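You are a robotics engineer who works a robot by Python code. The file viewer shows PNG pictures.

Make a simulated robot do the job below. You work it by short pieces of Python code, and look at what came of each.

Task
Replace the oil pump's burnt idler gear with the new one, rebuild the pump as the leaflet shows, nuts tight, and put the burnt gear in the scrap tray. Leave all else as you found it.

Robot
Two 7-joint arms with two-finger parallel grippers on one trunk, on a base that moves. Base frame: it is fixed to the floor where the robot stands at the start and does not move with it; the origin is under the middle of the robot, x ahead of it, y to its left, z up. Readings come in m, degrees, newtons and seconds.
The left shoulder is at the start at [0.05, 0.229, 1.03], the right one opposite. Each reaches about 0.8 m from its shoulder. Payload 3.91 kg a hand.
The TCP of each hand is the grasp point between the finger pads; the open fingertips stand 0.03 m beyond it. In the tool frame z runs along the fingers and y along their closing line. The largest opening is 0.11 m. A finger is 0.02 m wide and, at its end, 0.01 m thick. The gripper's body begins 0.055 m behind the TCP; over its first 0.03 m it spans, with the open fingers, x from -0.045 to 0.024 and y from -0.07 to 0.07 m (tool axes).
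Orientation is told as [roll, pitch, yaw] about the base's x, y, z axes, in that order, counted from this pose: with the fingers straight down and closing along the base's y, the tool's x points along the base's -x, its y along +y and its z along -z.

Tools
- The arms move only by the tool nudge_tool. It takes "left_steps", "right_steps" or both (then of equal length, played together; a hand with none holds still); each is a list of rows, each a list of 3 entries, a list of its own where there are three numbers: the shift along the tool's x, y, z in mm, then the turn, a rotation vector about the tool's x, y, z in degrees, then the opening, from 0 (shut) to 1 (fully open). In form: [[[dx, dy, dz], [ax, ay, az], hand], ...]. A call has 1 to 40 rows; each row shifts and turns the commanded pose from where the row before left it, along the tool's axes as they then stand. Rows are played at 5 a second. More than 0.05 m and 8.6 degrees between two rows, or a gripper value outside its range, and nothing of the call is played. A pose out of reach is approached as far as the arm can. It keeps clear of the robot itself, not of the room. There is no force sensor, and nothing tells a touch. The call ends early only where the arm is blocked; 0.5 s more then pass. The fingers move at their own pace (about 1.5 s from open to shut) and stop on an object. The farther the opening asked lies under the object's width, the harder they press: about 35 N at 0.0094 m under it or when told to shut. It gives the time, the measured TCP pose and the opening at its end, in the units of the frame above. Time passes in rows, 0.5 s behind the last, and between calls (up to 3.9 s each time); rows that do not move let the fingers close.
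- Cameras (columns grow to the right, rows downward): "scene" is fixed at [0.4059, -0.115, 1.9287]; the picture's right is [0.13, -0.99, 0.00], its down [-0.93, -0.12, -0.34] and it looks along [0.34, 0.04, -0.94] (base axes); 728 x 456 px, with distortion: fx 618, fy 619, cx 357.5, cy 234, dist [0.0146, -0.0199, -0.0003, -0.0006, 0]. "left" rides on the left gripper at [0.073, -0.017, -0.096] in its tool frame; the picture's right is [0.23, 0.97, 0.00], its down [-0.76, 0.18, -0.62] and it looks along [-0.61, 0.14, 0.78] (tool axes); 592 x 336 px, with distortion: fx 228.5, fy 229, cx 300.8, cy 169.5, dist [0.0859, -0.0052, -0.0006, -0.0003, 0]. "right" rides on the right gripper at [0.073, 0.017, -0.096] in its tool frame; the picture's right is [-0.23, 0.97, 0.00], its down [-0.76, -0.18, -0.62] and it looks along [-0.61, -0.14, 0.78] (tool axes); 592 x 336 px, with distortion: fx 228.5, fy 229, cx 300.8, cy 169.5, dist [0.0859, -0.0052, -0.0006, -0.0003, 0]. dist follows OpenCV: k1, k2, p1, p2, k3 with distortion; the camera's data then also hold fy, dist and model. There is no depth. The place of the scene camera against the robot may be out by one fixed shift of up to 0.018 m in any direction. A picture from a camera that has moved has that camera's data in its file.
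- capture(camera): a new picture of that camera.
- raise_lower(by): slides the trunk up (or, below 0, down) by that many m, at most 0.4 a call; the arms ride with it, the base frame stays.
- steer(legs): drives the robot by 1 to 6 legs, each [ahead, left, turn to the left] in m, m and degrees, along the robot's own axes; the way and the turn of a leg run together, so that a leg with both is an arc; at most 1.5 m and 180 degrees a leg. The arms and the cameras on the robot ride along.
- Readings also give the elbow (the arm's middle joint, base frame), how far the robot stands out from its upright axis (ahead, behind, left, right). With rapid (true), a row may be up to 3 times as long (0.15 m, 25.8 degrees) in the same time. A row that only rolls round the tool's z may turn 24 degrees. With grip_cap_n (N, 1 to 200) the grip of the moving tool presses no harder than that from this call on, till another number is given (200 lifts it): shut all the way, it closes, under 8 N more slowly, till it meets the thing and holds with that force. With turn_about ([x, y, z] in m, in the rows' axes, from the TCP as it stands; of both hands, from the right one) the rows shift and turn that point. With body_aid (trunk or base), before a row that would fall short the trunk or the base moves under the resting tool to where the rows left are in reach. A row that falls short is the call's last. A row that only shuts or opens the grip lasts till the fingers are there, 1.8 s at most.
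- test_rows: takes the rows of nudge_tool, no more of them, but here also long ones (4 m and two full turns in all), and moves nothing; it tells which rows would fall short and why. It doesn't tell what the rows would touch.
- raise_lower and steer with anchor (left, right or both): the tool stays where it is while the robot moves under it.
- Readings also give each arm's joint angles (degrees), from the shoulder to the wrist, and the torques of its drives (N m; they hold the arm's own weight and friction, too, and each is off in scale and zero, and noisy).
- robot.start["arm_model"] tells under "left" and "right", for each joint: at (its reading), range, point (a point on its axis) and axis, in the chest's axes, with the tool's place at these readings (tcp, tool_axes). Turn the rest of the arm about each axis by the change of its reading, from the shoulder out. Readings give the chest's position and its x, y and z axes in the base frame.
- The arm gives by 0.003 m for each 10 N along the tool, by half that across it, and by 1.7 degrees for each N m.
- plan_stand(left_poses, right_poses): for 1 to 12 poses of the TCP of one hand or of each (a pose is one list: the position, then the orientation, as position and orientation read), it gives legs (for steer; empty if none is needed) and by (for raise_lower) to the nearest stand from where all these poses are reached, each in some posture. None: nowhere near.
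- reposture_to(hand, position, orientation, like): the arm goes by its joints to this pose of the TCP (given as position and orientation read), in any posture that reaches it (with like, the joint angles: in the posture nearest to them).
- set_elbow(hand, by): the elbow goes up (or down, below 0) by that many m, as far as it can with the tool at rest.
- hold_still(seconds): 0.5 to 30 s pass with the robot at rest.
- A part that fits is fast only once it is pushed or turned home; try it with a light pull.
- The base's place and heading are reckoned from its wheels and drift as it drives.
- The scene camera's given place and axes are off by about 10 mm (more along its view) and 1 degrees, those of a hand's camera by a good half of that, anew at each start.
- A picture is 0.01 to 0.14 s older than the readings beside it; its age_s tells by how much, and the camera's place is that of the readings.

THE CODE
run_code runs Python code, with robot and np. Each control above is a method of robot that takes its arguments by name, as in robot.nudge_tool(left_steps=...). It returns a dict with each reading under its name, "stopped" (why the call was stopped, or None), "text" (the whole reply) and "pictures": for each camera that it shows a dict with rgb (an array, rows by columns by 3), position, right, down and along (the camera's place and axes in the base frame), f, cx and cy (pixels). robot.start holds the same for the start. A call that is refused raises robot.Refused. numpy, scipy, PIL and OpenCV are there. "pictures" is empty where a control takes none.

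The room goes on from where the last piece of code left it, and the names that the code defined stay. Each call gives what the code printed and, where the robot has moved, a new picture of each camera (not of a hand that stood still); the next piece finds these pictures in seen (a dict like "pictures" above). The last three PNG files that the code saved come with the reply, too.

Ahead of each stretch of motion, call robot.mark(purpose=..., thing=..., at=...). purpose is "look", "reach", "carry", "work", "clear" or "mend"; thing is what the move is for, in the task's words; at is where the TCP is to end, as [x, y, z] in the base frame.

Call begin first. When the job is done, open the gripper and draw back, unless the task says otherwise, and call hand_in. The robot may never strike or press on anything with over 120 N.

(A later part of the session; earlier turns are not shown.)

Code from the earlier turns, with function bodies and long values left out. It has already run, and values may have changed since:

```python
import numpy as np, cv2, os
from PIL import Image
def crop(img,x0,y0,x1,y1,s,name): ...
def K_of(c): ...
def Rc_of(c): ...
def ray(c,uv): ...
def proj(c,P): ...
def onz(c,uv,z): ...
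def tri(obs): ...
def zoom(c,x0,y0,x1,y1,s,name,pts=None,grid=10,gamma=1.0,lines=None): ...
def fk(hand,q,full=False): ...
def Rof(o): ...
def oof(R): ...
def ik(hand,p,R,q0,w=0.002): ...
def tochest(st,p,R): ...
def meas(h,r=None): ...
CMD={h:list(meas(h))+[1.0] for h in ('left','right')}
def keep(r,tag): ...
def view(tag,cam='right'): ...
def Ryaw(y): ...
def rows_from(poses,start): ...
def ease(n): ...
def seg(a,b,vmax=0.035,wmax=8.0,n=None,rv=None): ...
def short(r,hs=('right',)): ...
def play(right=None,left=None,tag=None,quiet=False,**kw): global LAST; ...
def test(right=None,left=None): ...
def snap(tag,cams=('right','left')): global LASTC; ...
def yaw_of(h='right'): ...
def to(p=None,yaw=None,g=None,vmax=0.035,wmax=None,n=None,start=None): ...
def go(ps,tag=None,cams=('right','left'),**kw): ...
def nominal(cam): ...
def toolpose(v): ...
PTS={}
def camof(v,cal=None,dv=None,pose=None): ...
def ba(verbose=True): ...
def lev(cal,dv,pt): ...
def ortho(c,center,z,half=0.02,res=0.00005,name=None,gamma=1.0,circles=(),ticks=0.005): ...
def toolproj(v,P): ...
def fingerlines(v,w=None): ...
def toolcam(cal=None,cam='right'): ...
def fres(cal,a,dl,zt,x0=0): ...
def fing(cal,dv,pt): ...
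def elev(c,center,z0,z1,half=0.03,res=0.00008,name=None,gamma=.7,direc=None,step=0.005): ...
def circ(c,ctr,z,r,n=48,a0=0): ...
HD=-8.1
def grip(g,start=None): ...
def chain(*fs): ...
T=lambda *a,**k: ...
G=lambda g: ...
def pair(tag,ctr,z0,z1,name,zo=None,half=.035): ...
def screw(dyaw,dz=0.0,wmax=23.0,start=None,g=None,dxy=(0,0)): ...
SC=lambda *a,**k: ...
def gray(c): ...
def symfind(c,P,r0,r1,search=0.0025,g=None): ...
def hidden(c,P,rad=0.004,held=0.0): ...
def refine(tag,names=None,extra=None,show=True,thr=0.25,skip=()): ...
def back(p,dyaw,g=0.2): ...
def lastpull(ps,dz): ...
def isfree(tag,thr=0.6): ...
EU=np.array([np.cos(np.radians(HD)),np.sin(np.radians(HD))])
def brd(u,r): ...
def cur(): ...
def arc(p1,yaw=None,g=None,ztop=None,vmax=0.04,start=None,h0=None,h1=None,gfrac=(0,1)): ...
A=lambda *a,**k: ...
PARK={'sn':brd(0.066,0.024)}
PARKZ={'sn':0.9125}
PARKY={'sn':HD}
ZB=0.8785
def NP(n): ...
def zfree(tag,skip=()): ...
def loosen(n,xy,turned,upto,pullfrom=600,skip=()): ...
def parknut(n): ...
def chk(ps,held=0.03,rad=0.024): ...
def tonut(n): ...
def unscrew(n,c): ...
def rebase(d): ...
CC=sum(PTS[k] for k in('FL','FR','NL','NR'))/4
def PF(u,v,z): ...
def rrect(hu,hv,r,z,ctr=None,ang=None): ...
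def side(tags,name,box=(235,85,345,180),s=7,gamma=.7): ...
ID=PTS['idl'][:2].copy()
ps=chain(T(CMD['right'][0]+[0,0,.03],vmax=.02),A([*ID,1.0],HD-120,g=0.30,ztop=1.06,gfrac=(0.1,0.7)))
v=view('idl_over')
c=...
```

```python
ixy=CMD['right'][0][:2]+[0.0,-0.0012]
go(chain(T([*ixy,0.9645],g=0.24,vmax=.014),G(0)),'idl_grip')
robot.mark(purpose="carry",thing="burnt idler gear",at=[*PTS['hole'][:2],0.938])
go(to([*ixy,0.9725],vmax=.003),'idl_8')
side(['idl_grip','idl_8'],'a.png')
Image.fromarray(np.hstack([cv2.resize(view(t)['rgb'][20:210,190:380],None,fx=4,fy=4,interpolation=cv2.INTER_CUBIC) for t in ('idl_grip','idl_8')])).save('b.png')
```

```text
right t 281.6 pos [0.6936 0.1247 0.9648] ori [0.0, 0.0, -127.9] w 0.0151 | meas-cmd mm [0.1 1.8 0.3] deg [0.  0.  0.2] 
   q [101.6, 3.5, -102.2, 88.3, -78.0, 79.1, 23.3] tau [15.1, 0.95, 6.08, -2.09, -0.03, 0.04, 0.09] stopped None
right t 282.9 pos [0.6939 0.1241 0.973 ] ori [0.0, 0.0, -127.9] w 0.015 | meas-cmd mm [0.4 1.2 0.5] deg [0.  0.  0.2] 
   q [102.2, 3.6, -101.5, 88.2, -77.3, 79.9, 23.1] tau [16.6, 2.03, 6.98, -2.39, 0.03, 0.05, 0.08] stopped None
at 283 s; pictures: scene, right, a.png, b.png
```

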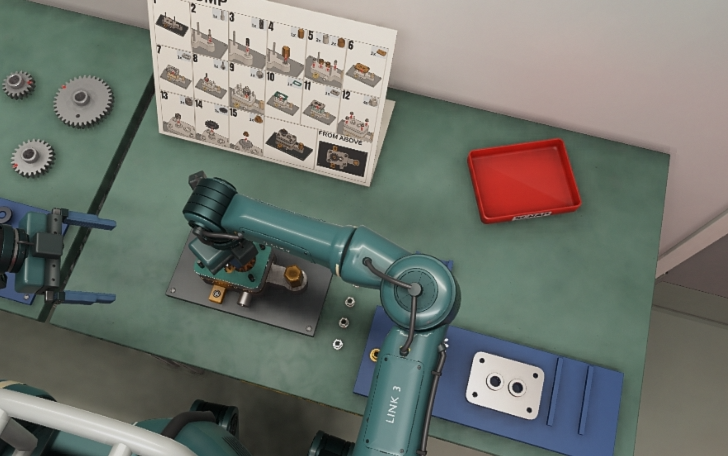

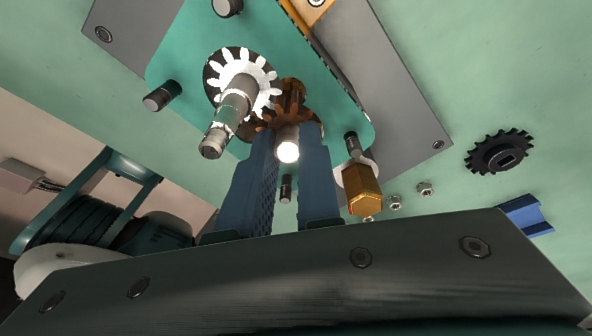

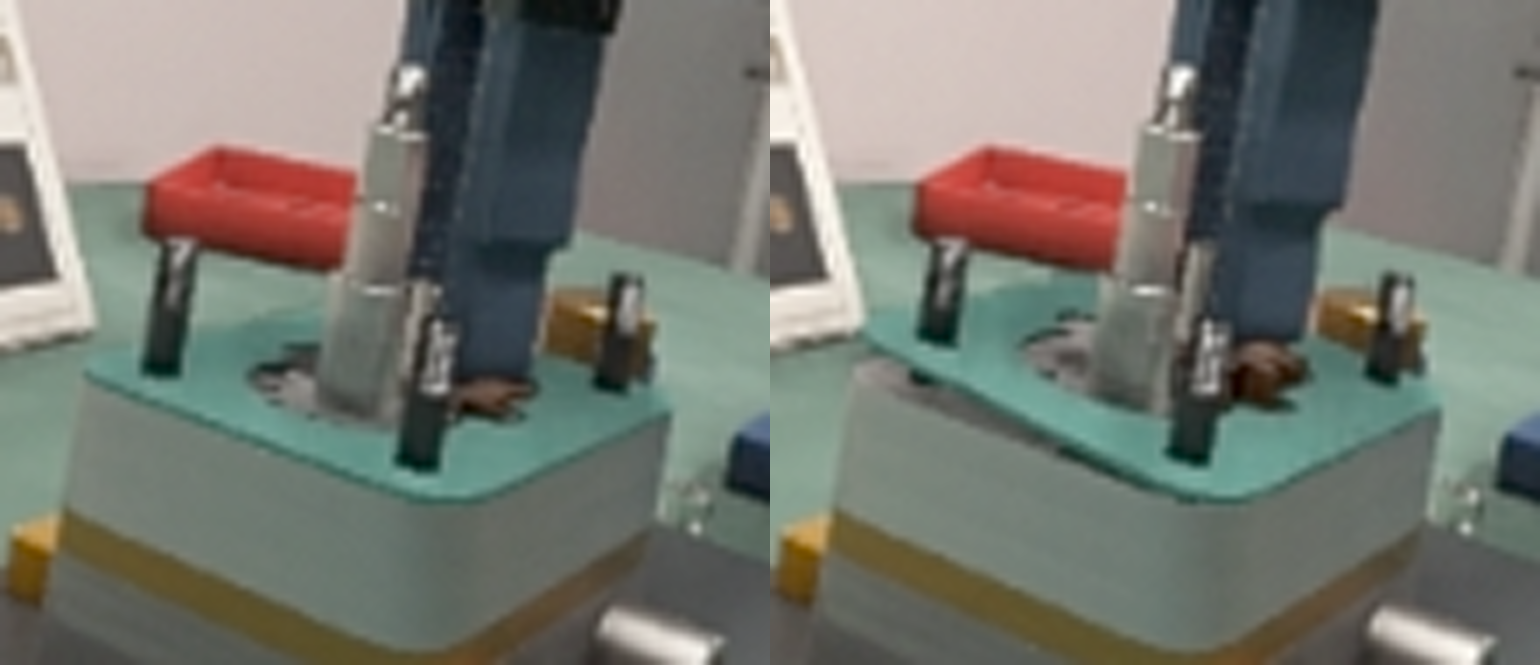

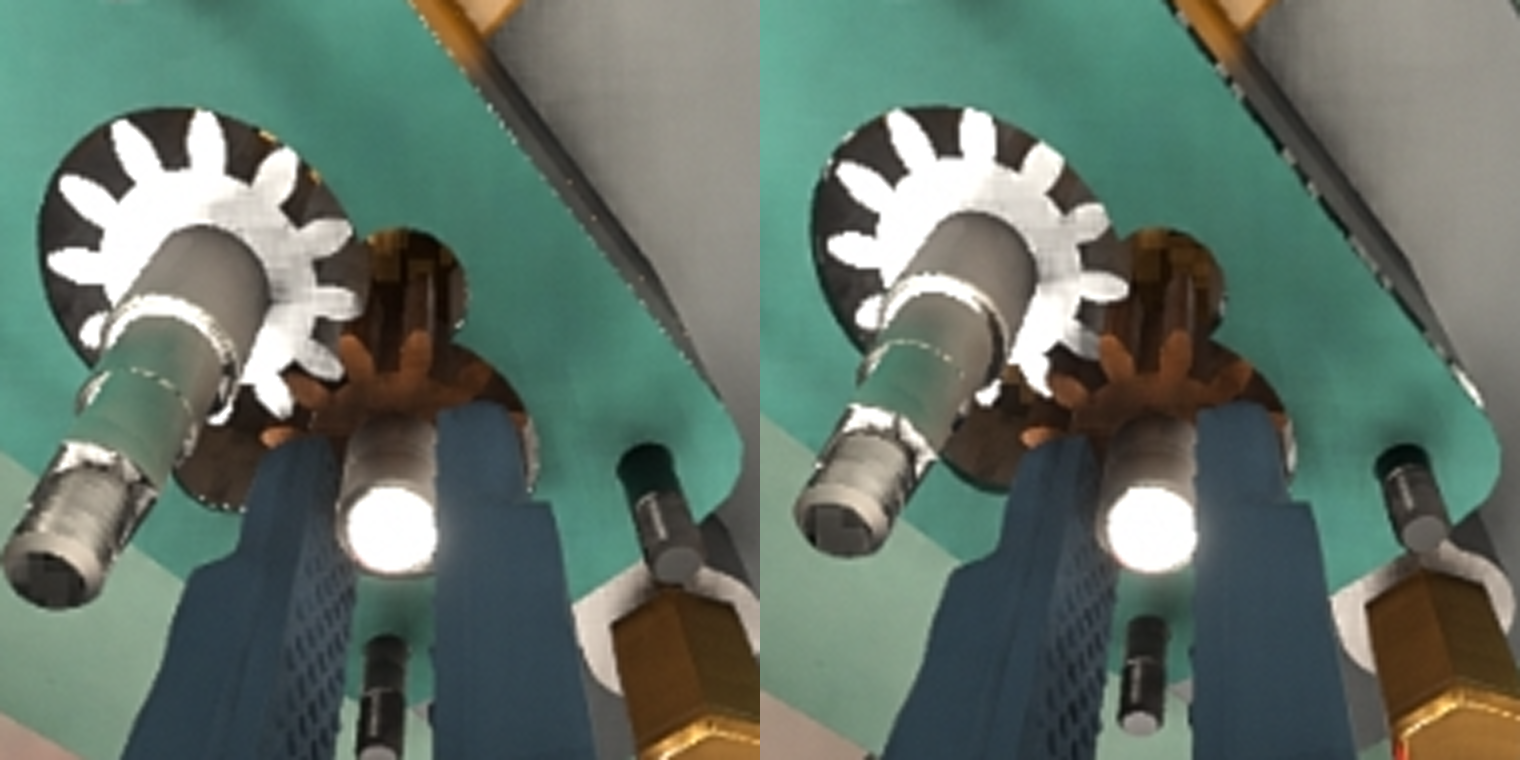

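```python
c8=refine('idl_8',names=['sFR','sNL'],extra={'FR':(190+(1427-760)/4-.4,20+533/4-.4),'NR':(190+(1139-760)/4-.4,20+720/4-.4)})
cg=refine('idl_grip',names=['sFR','sNL'],extra={'FR':(190+679/4-.4,20+566/4-.4)})
a=ortho(cg,ID,0.9300,0.027,0.00007,None,gamma=.55,circles=(.021,))
b=ortho(c8,ID,0.9380,0.027,0.00007,None,gamma=.55,circles=(.021,))
Image.fromarray(np.hstack([a,b])).save('a.png')
c=camof(view('idl_over'))
ims=[ortho(c,PTS[k],0.931,0.009,0.00004,None,gamma=.6,ticks=.002,circles=(.0032,)) for k in ('NL','FR','NR')]
Image.fromarray(np.hstack(ims)).save('b.png')
zoom(view('idl_8'),200,0,400,130,7,'c.png',gamma=.6)
```

```text
idl_8 TCP [0.6941 0.1242 0.9732] [  -0.04    0.   -127.97] dv [ 0.1  0.4 -0.2] sd [0.19 0.23 0.27] {'sFR': [-0.5, -0.0], 'sNL': [0.0, -0.3], 'FR': [-0.1, -0.1], 'NR': [0.8, 0.6]}
idl_grip TCP [0.6937 0.1242 0.9651] [  -0.07    0.01 -128.  ] dv [ 0.3  0.2 -0. ] sd [0.2  0.21 0.26] {'sFR': [-0.4, 0.4], 'sNL': [-0.1, -0.0], 'FR': [0.3, -0.2]}
at 283 s; pictures: a.png, b.png, c.png
```

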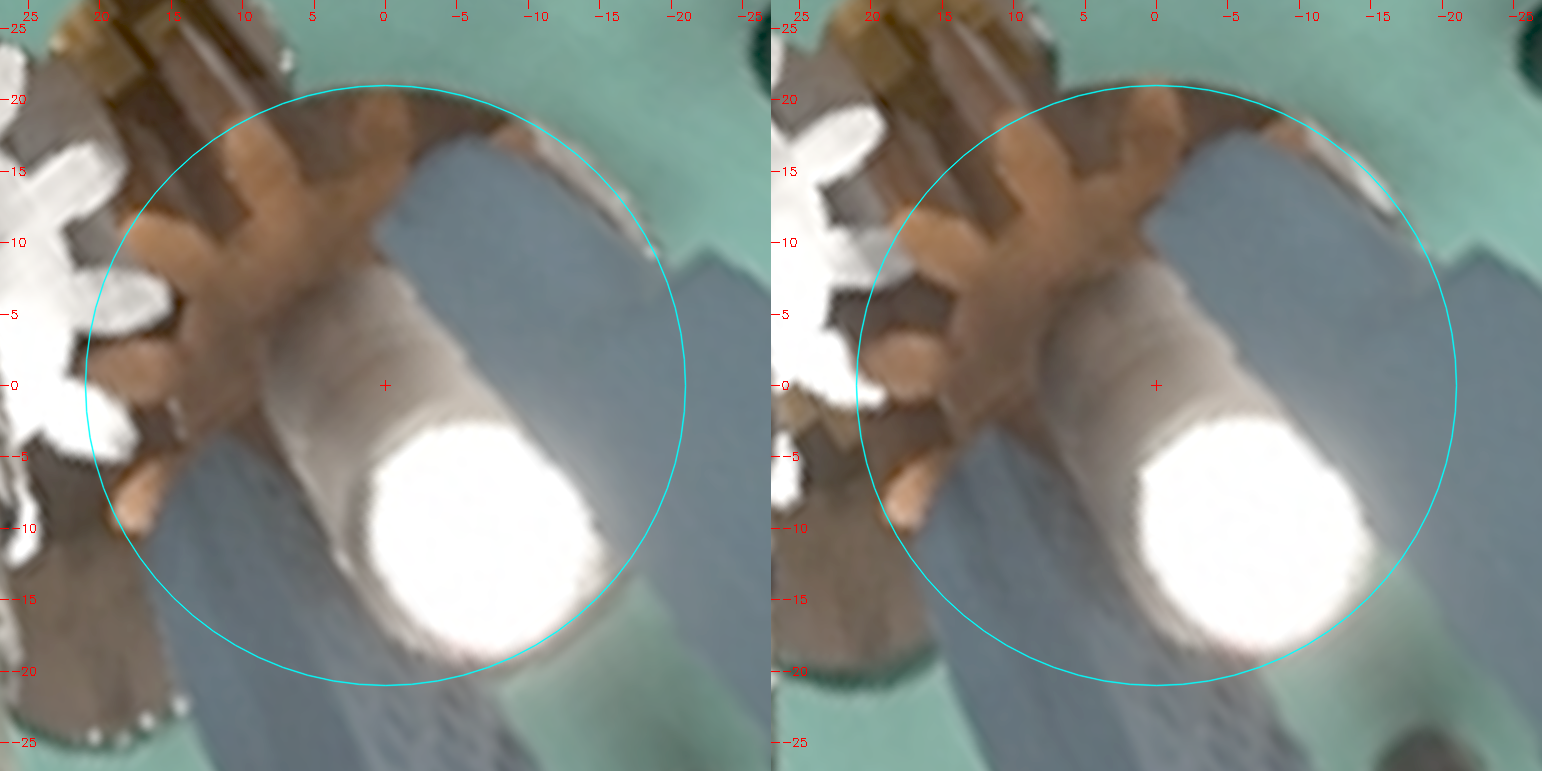

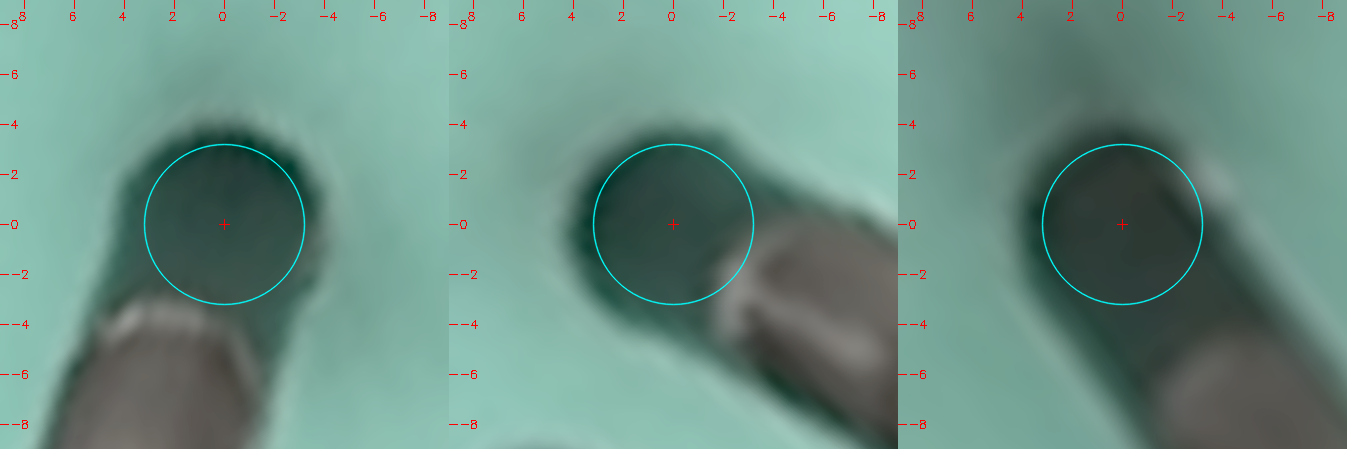

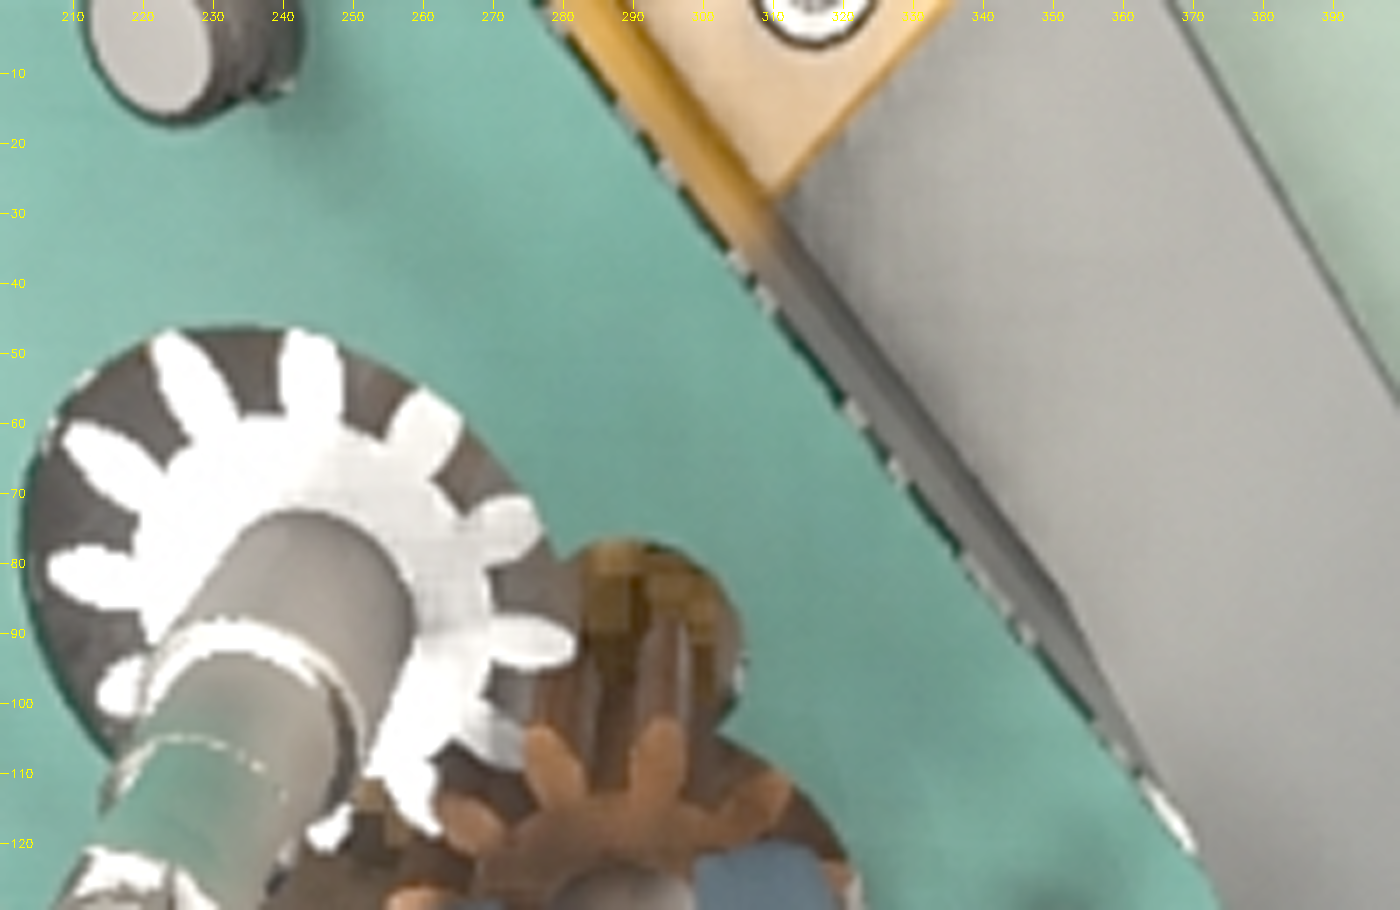

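```python
robot.mark(purpose="mend",thing="gasket caught on the burnt idler gear",at=[*ID,0.968])
ixy2=ixy-0.0018*EU
go(to([*ixy2,0.9675],n=3),'idl_3')
side(['idl_8','idl_3'],'a.png')
Image.fromarray(np.hstack([cv2.resize(view(t)['rgb'][20:210,190:380],None,fx=4,fy=4,interpolation=cv2.INTER_CUBIC) for t in ('idl_grip','idl_3')])).save('b.png')
c=refine('idl_3',names=['sFR','sNL'])
```

```text
right t 283.8 pos [0.6927 0.122  0.9692] ori [0.1, 0.1, -128.1] w 0.015 | meas-cmd mm [ 1.  -1.1  1.7] deg [ 0.  -0.1 -0. ] 
   q [101.9, 3.6, -101.9, 88.7, -77.8, 79.3, 23.6] tau [15.49, 1.74, 6.88, -1.29, 0.19, 0.0, 0.09] stopped None
idl_3 TCP [0.6926 0.124  0.9684] [   0.12    0.17 -128.1 ] dv [-0.1  1.5  0.4] sd [0.26 0.31 0.29] {'sFR': [-0.0, 0.1], 'sNL': [-0.0, -0.1]}
at 284 s; pictures: scene, right, a.png, b.png
```

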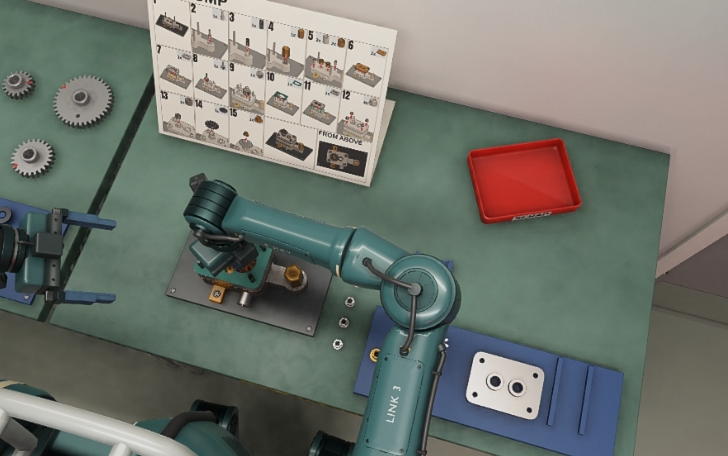

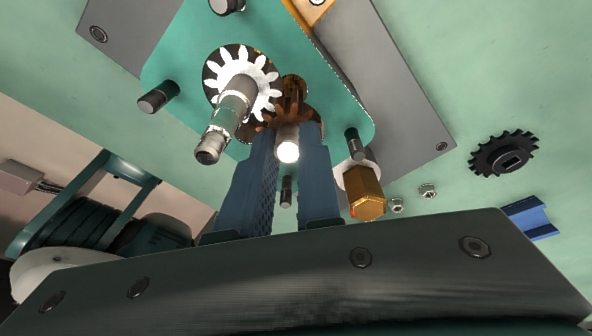

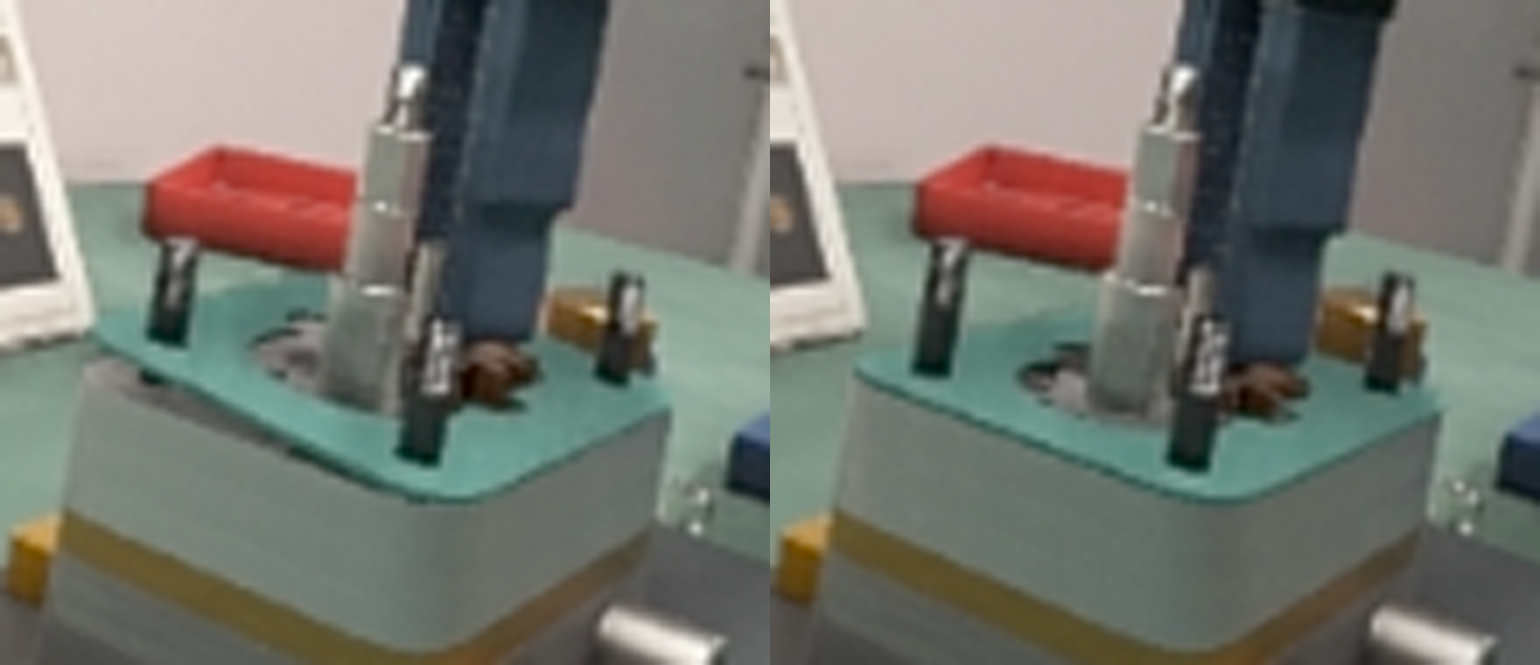

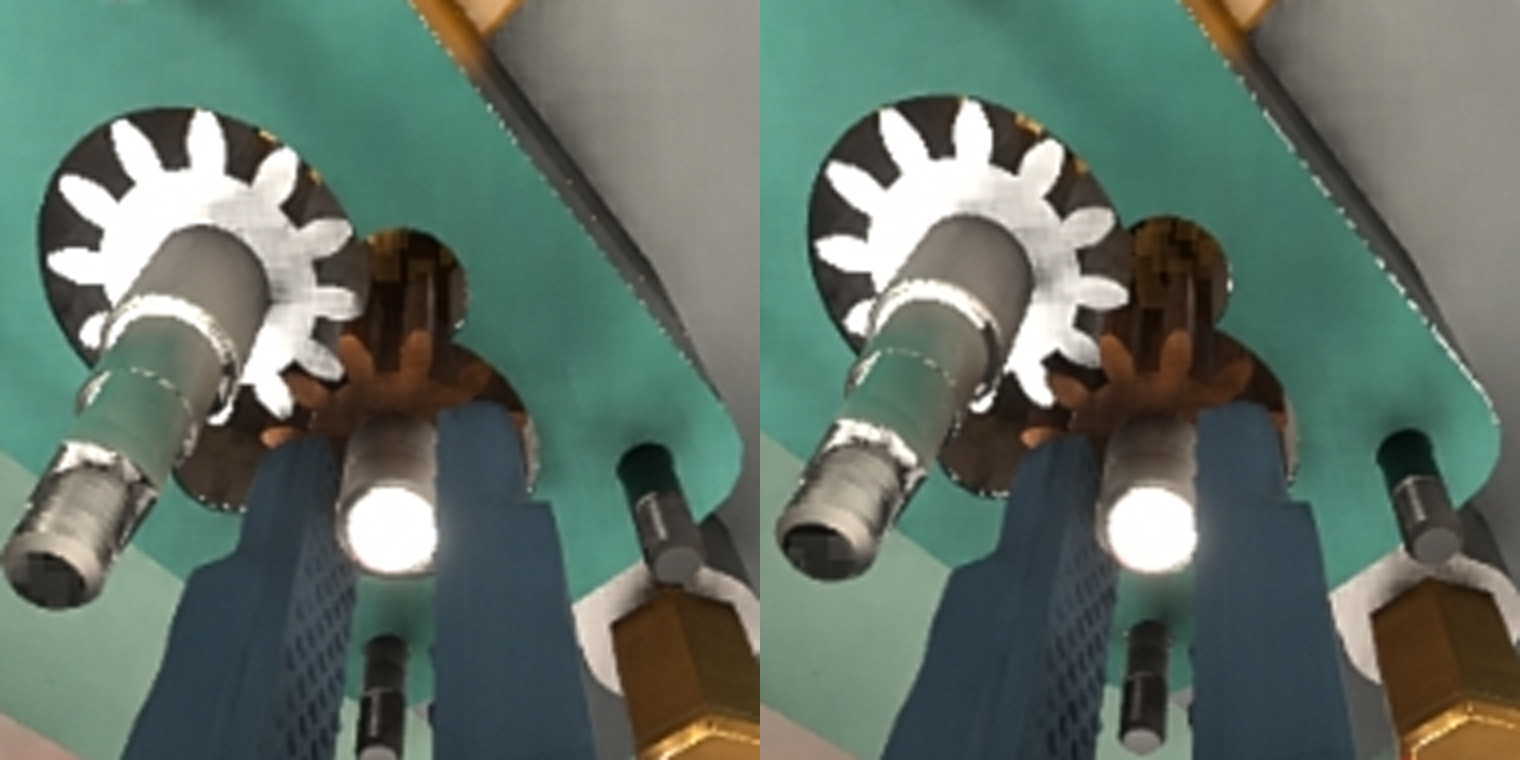

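```python
robot.mark(purpose="carry",thing="burnt idler gear",at=[*PTS['hole'][:2],0.938])
ixy3=ixy2+0.0002*EU
go(to([*ixy3,0.980],vmax=.004),'idl_15')
side(['idl_3','idl_15'],'a.png')
c=refine('idl_15',names=['sFR','sNL'])
```

```text
right t 284.9 pos [0.6926 0.123  0.981 ] ori [0.0, 0.0, -128.0] w 0.015 | meas-cmd mm [ 0.7 -0.1  1. ] deg [0.  0.  0.1] 
   q [102.9, 3.8, -100.9, 88.5, -76.7, 80.5, 23.2] tau [16.23, 1.26, 7.17, -2.11, 0.05, 0.02, 0.11] stopped None
idl_15 TCP [0.6923 0.1241 0.9803] [  -0.      0.02 -128.08] dv [ 0.2  0.8 -0.6] sd [0.28 0.32 0.32] {'sFR': [-0.1, 0.1], 'sNL': [0.0, -0.1]}
at 285 s; pictures: scene, right, a.png
```

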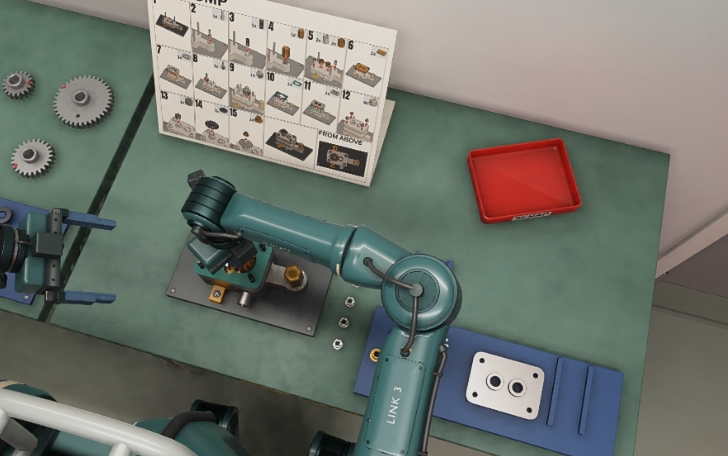

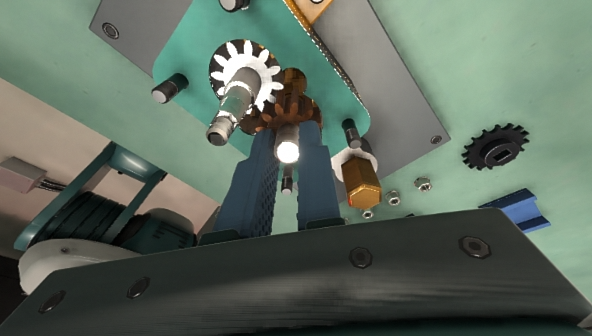

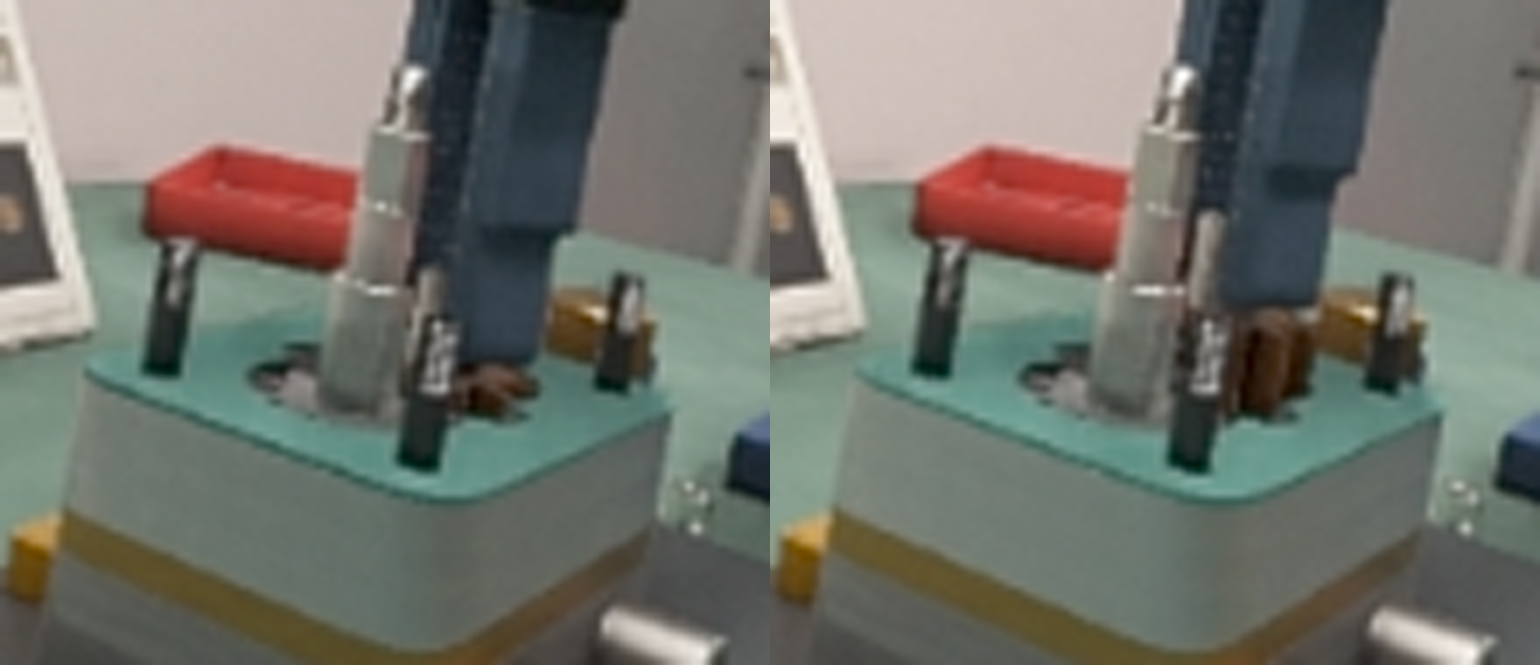

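```python
go(chain(T([*ixy3,0.993],vmax=.005),T([*ixy3,1.04],vmax=.02)),'idl_up')
L=camof(view('in1','left')); L['rgb']=view('idl_up','left')['rgb']
elev(L,ID,0.925,1.035,0.05,res=.0001,name='a.png')
zoom(view('idl_up'),200,0,380,190,6,'b.png',gamma=.7)
```

```text
right t 287.0 pos [0.6925 0.1229 1.0423] ori [0.1, 0.0, -128.0] w 0.015 | meas-cmd mm [ 0.6 -0.2  2.3] deg [-0.1 -0.1  0.1] 
   q [107.9, 4.1, -96.1, 86.4, -71.9, 86.6, 21.6] tau [15.65, 2.39, 6.73, -2.82, 0.04, -0.03, 0.07] stopped None
at 287 s; pictures: scene, right, a.png, b.png
```

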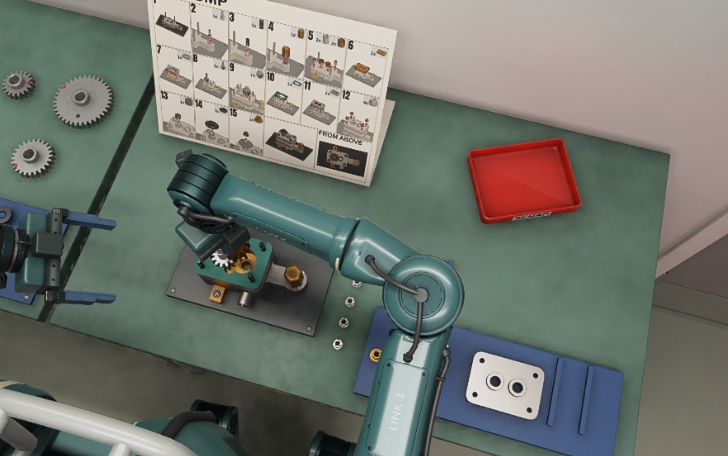

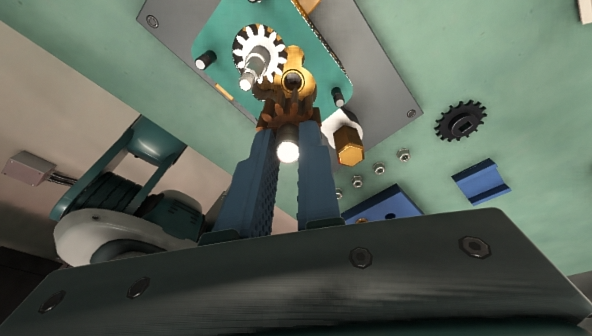

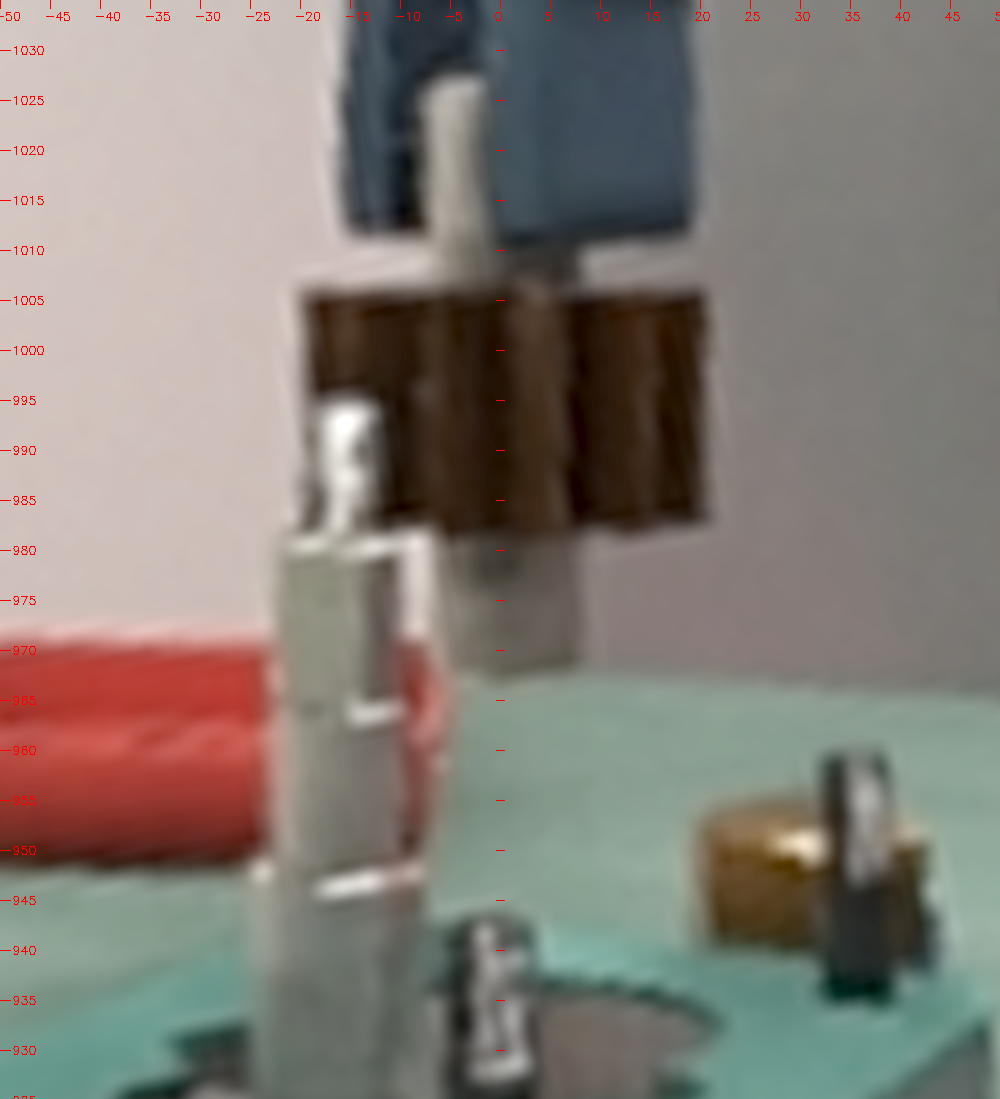

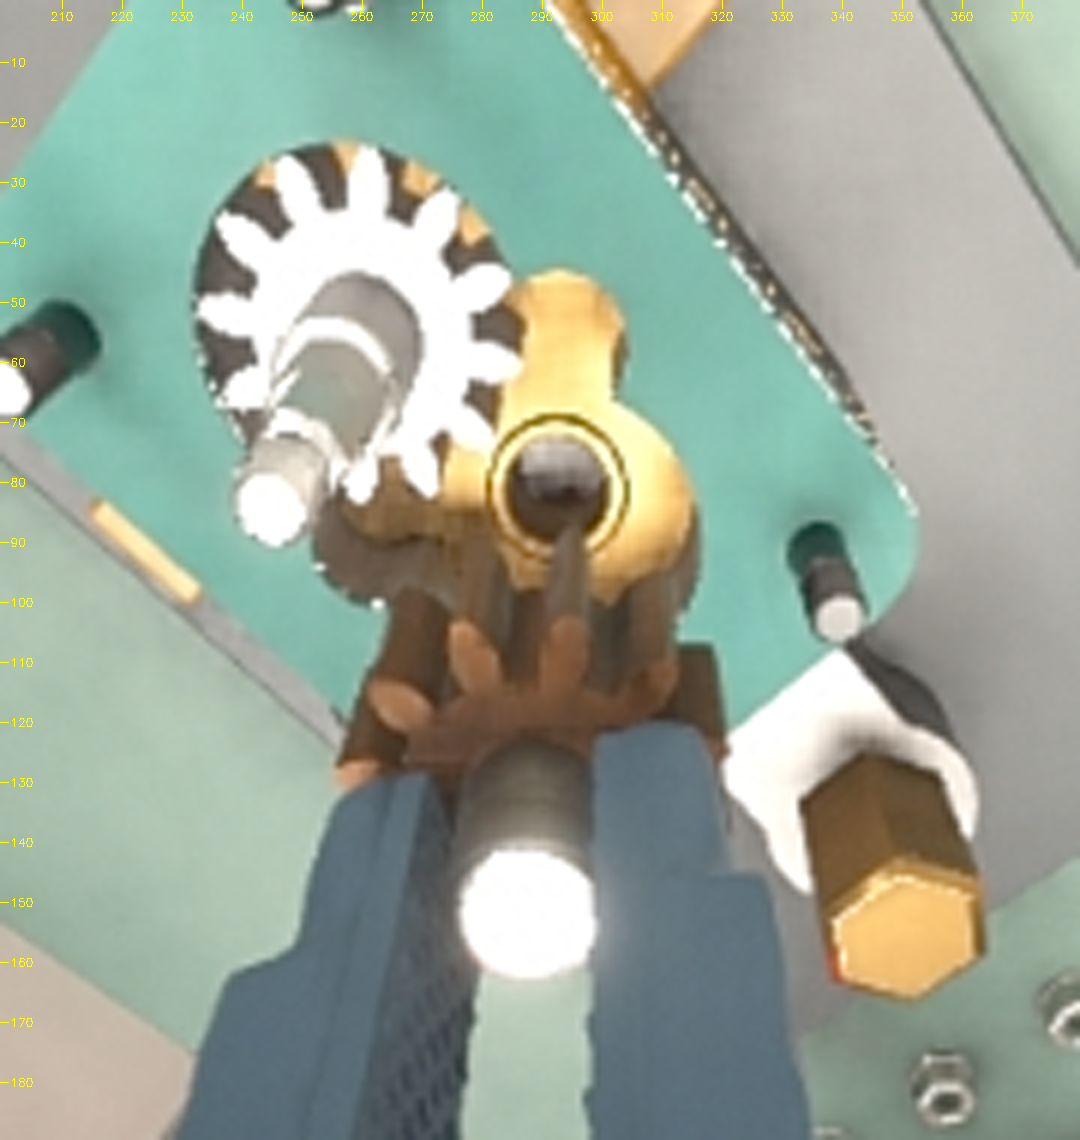

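```python
v=view('spc_down'); c=camof(v)
Q,s=symfind(c,np.r_[PTS['hole'][:2],ZB],.006,.011,search=.004); print(Q,s,proj(c,Q))
ortho(c,PTS['hole'],ZB,0.015,0.00005,'a.png',gamma=.7,circles=(.0085,))
zoom(v,100,0,592,240,3,'b.png',pts=proj(c,list(PTS.values())),gamma=.7,grid=20)
# burnt gear in the hand
TC=toolcam()
def intool(tag,P,r0,r1,search=.003):
    c=dict(TC); c['rgb']=view(tag)['rgb']
    return symfind(c,np.array(P,float),r0,r1,search)
print(intool('idl_up',[0,0,.014],.005,.009))
```

```text
[ 0.6151 -0.1397  0.8785] 0.7140265107154846 [[364.6558  77.8687]]
(array([0.0017, 0.0003, 0.014 ]), np.float64(0.7661354541778564))
at 287 s; pictures: a.png, b.png
```

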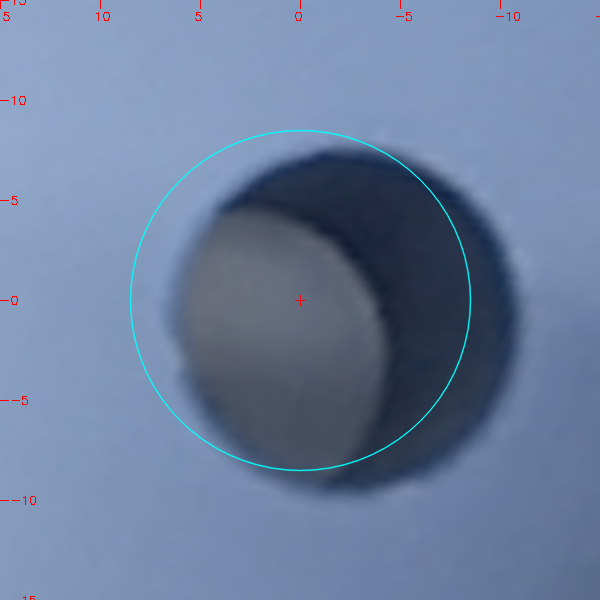

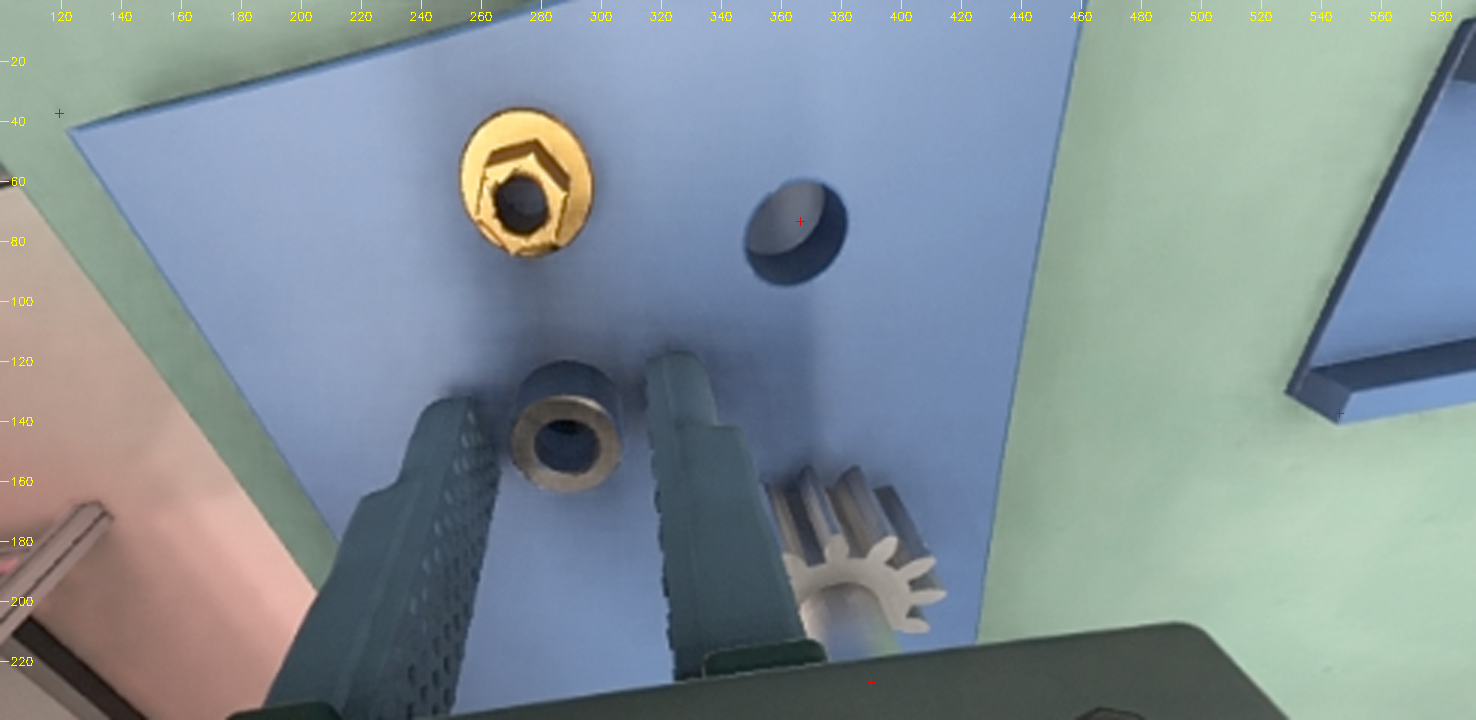

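```python
HO=np.array([0.6158,-0.1382])
ps=arc([*(HO-[0.0005,0.001]),0.995],HD-120,ztop=1.065)
print(np.array([x[0] for x in ps]))
go(ps,'old_over',cams=('right','scene'))
v=view('old_over'); c=camof(v)
zoom(v,150,0,450,200,4.5,'a.png',pts=proj(c,list(PTS.values())),gamma=.7)
ortho(c,HO,ZB,0.015,0.00005,'b.png',gamma=.7,circles=(.0085,))
zoom(view('old_over','scene'),190,220,280,295,11,'c.png')
```

```text
[[ 0.6902  0.1174  1.0509]
 [ 0.6829  0.0922  1.0585]
 [ 0.6719  0.0546  1.0618]
 [ 0.6608  0.0168  1.0625]
 [ 0.6498 -0.021   1.0615]
 [ 0.6388 -0.0586  1.0585]
 [ 0.628  -0.0958  1.0515]
 [ 0.6184 -0.1285  1.033 ]
 [ 0.6155 -0.1385  1.008 ]
 [ 0.6153 -0.1392  0.995 ]]
right t 289.5 pos [ 0.6169 -0.1384  0.9946] ori [0.1, 0.0, -128.0] w 0.015 | meas-cmd mm [ 1.6  0.8 -0.4] deg [-0.1 -0.1  0.1] 
   q [106.5, 56.1, -101.8, 124.1, -81.4, 86.5, 7.6] tau [11.45, -1.18, 6.24, -2.1, 0.01, -0.08, 0.05] stopped None
at 289 s; pictures: scene, right, a.png, b.png, c.png
```

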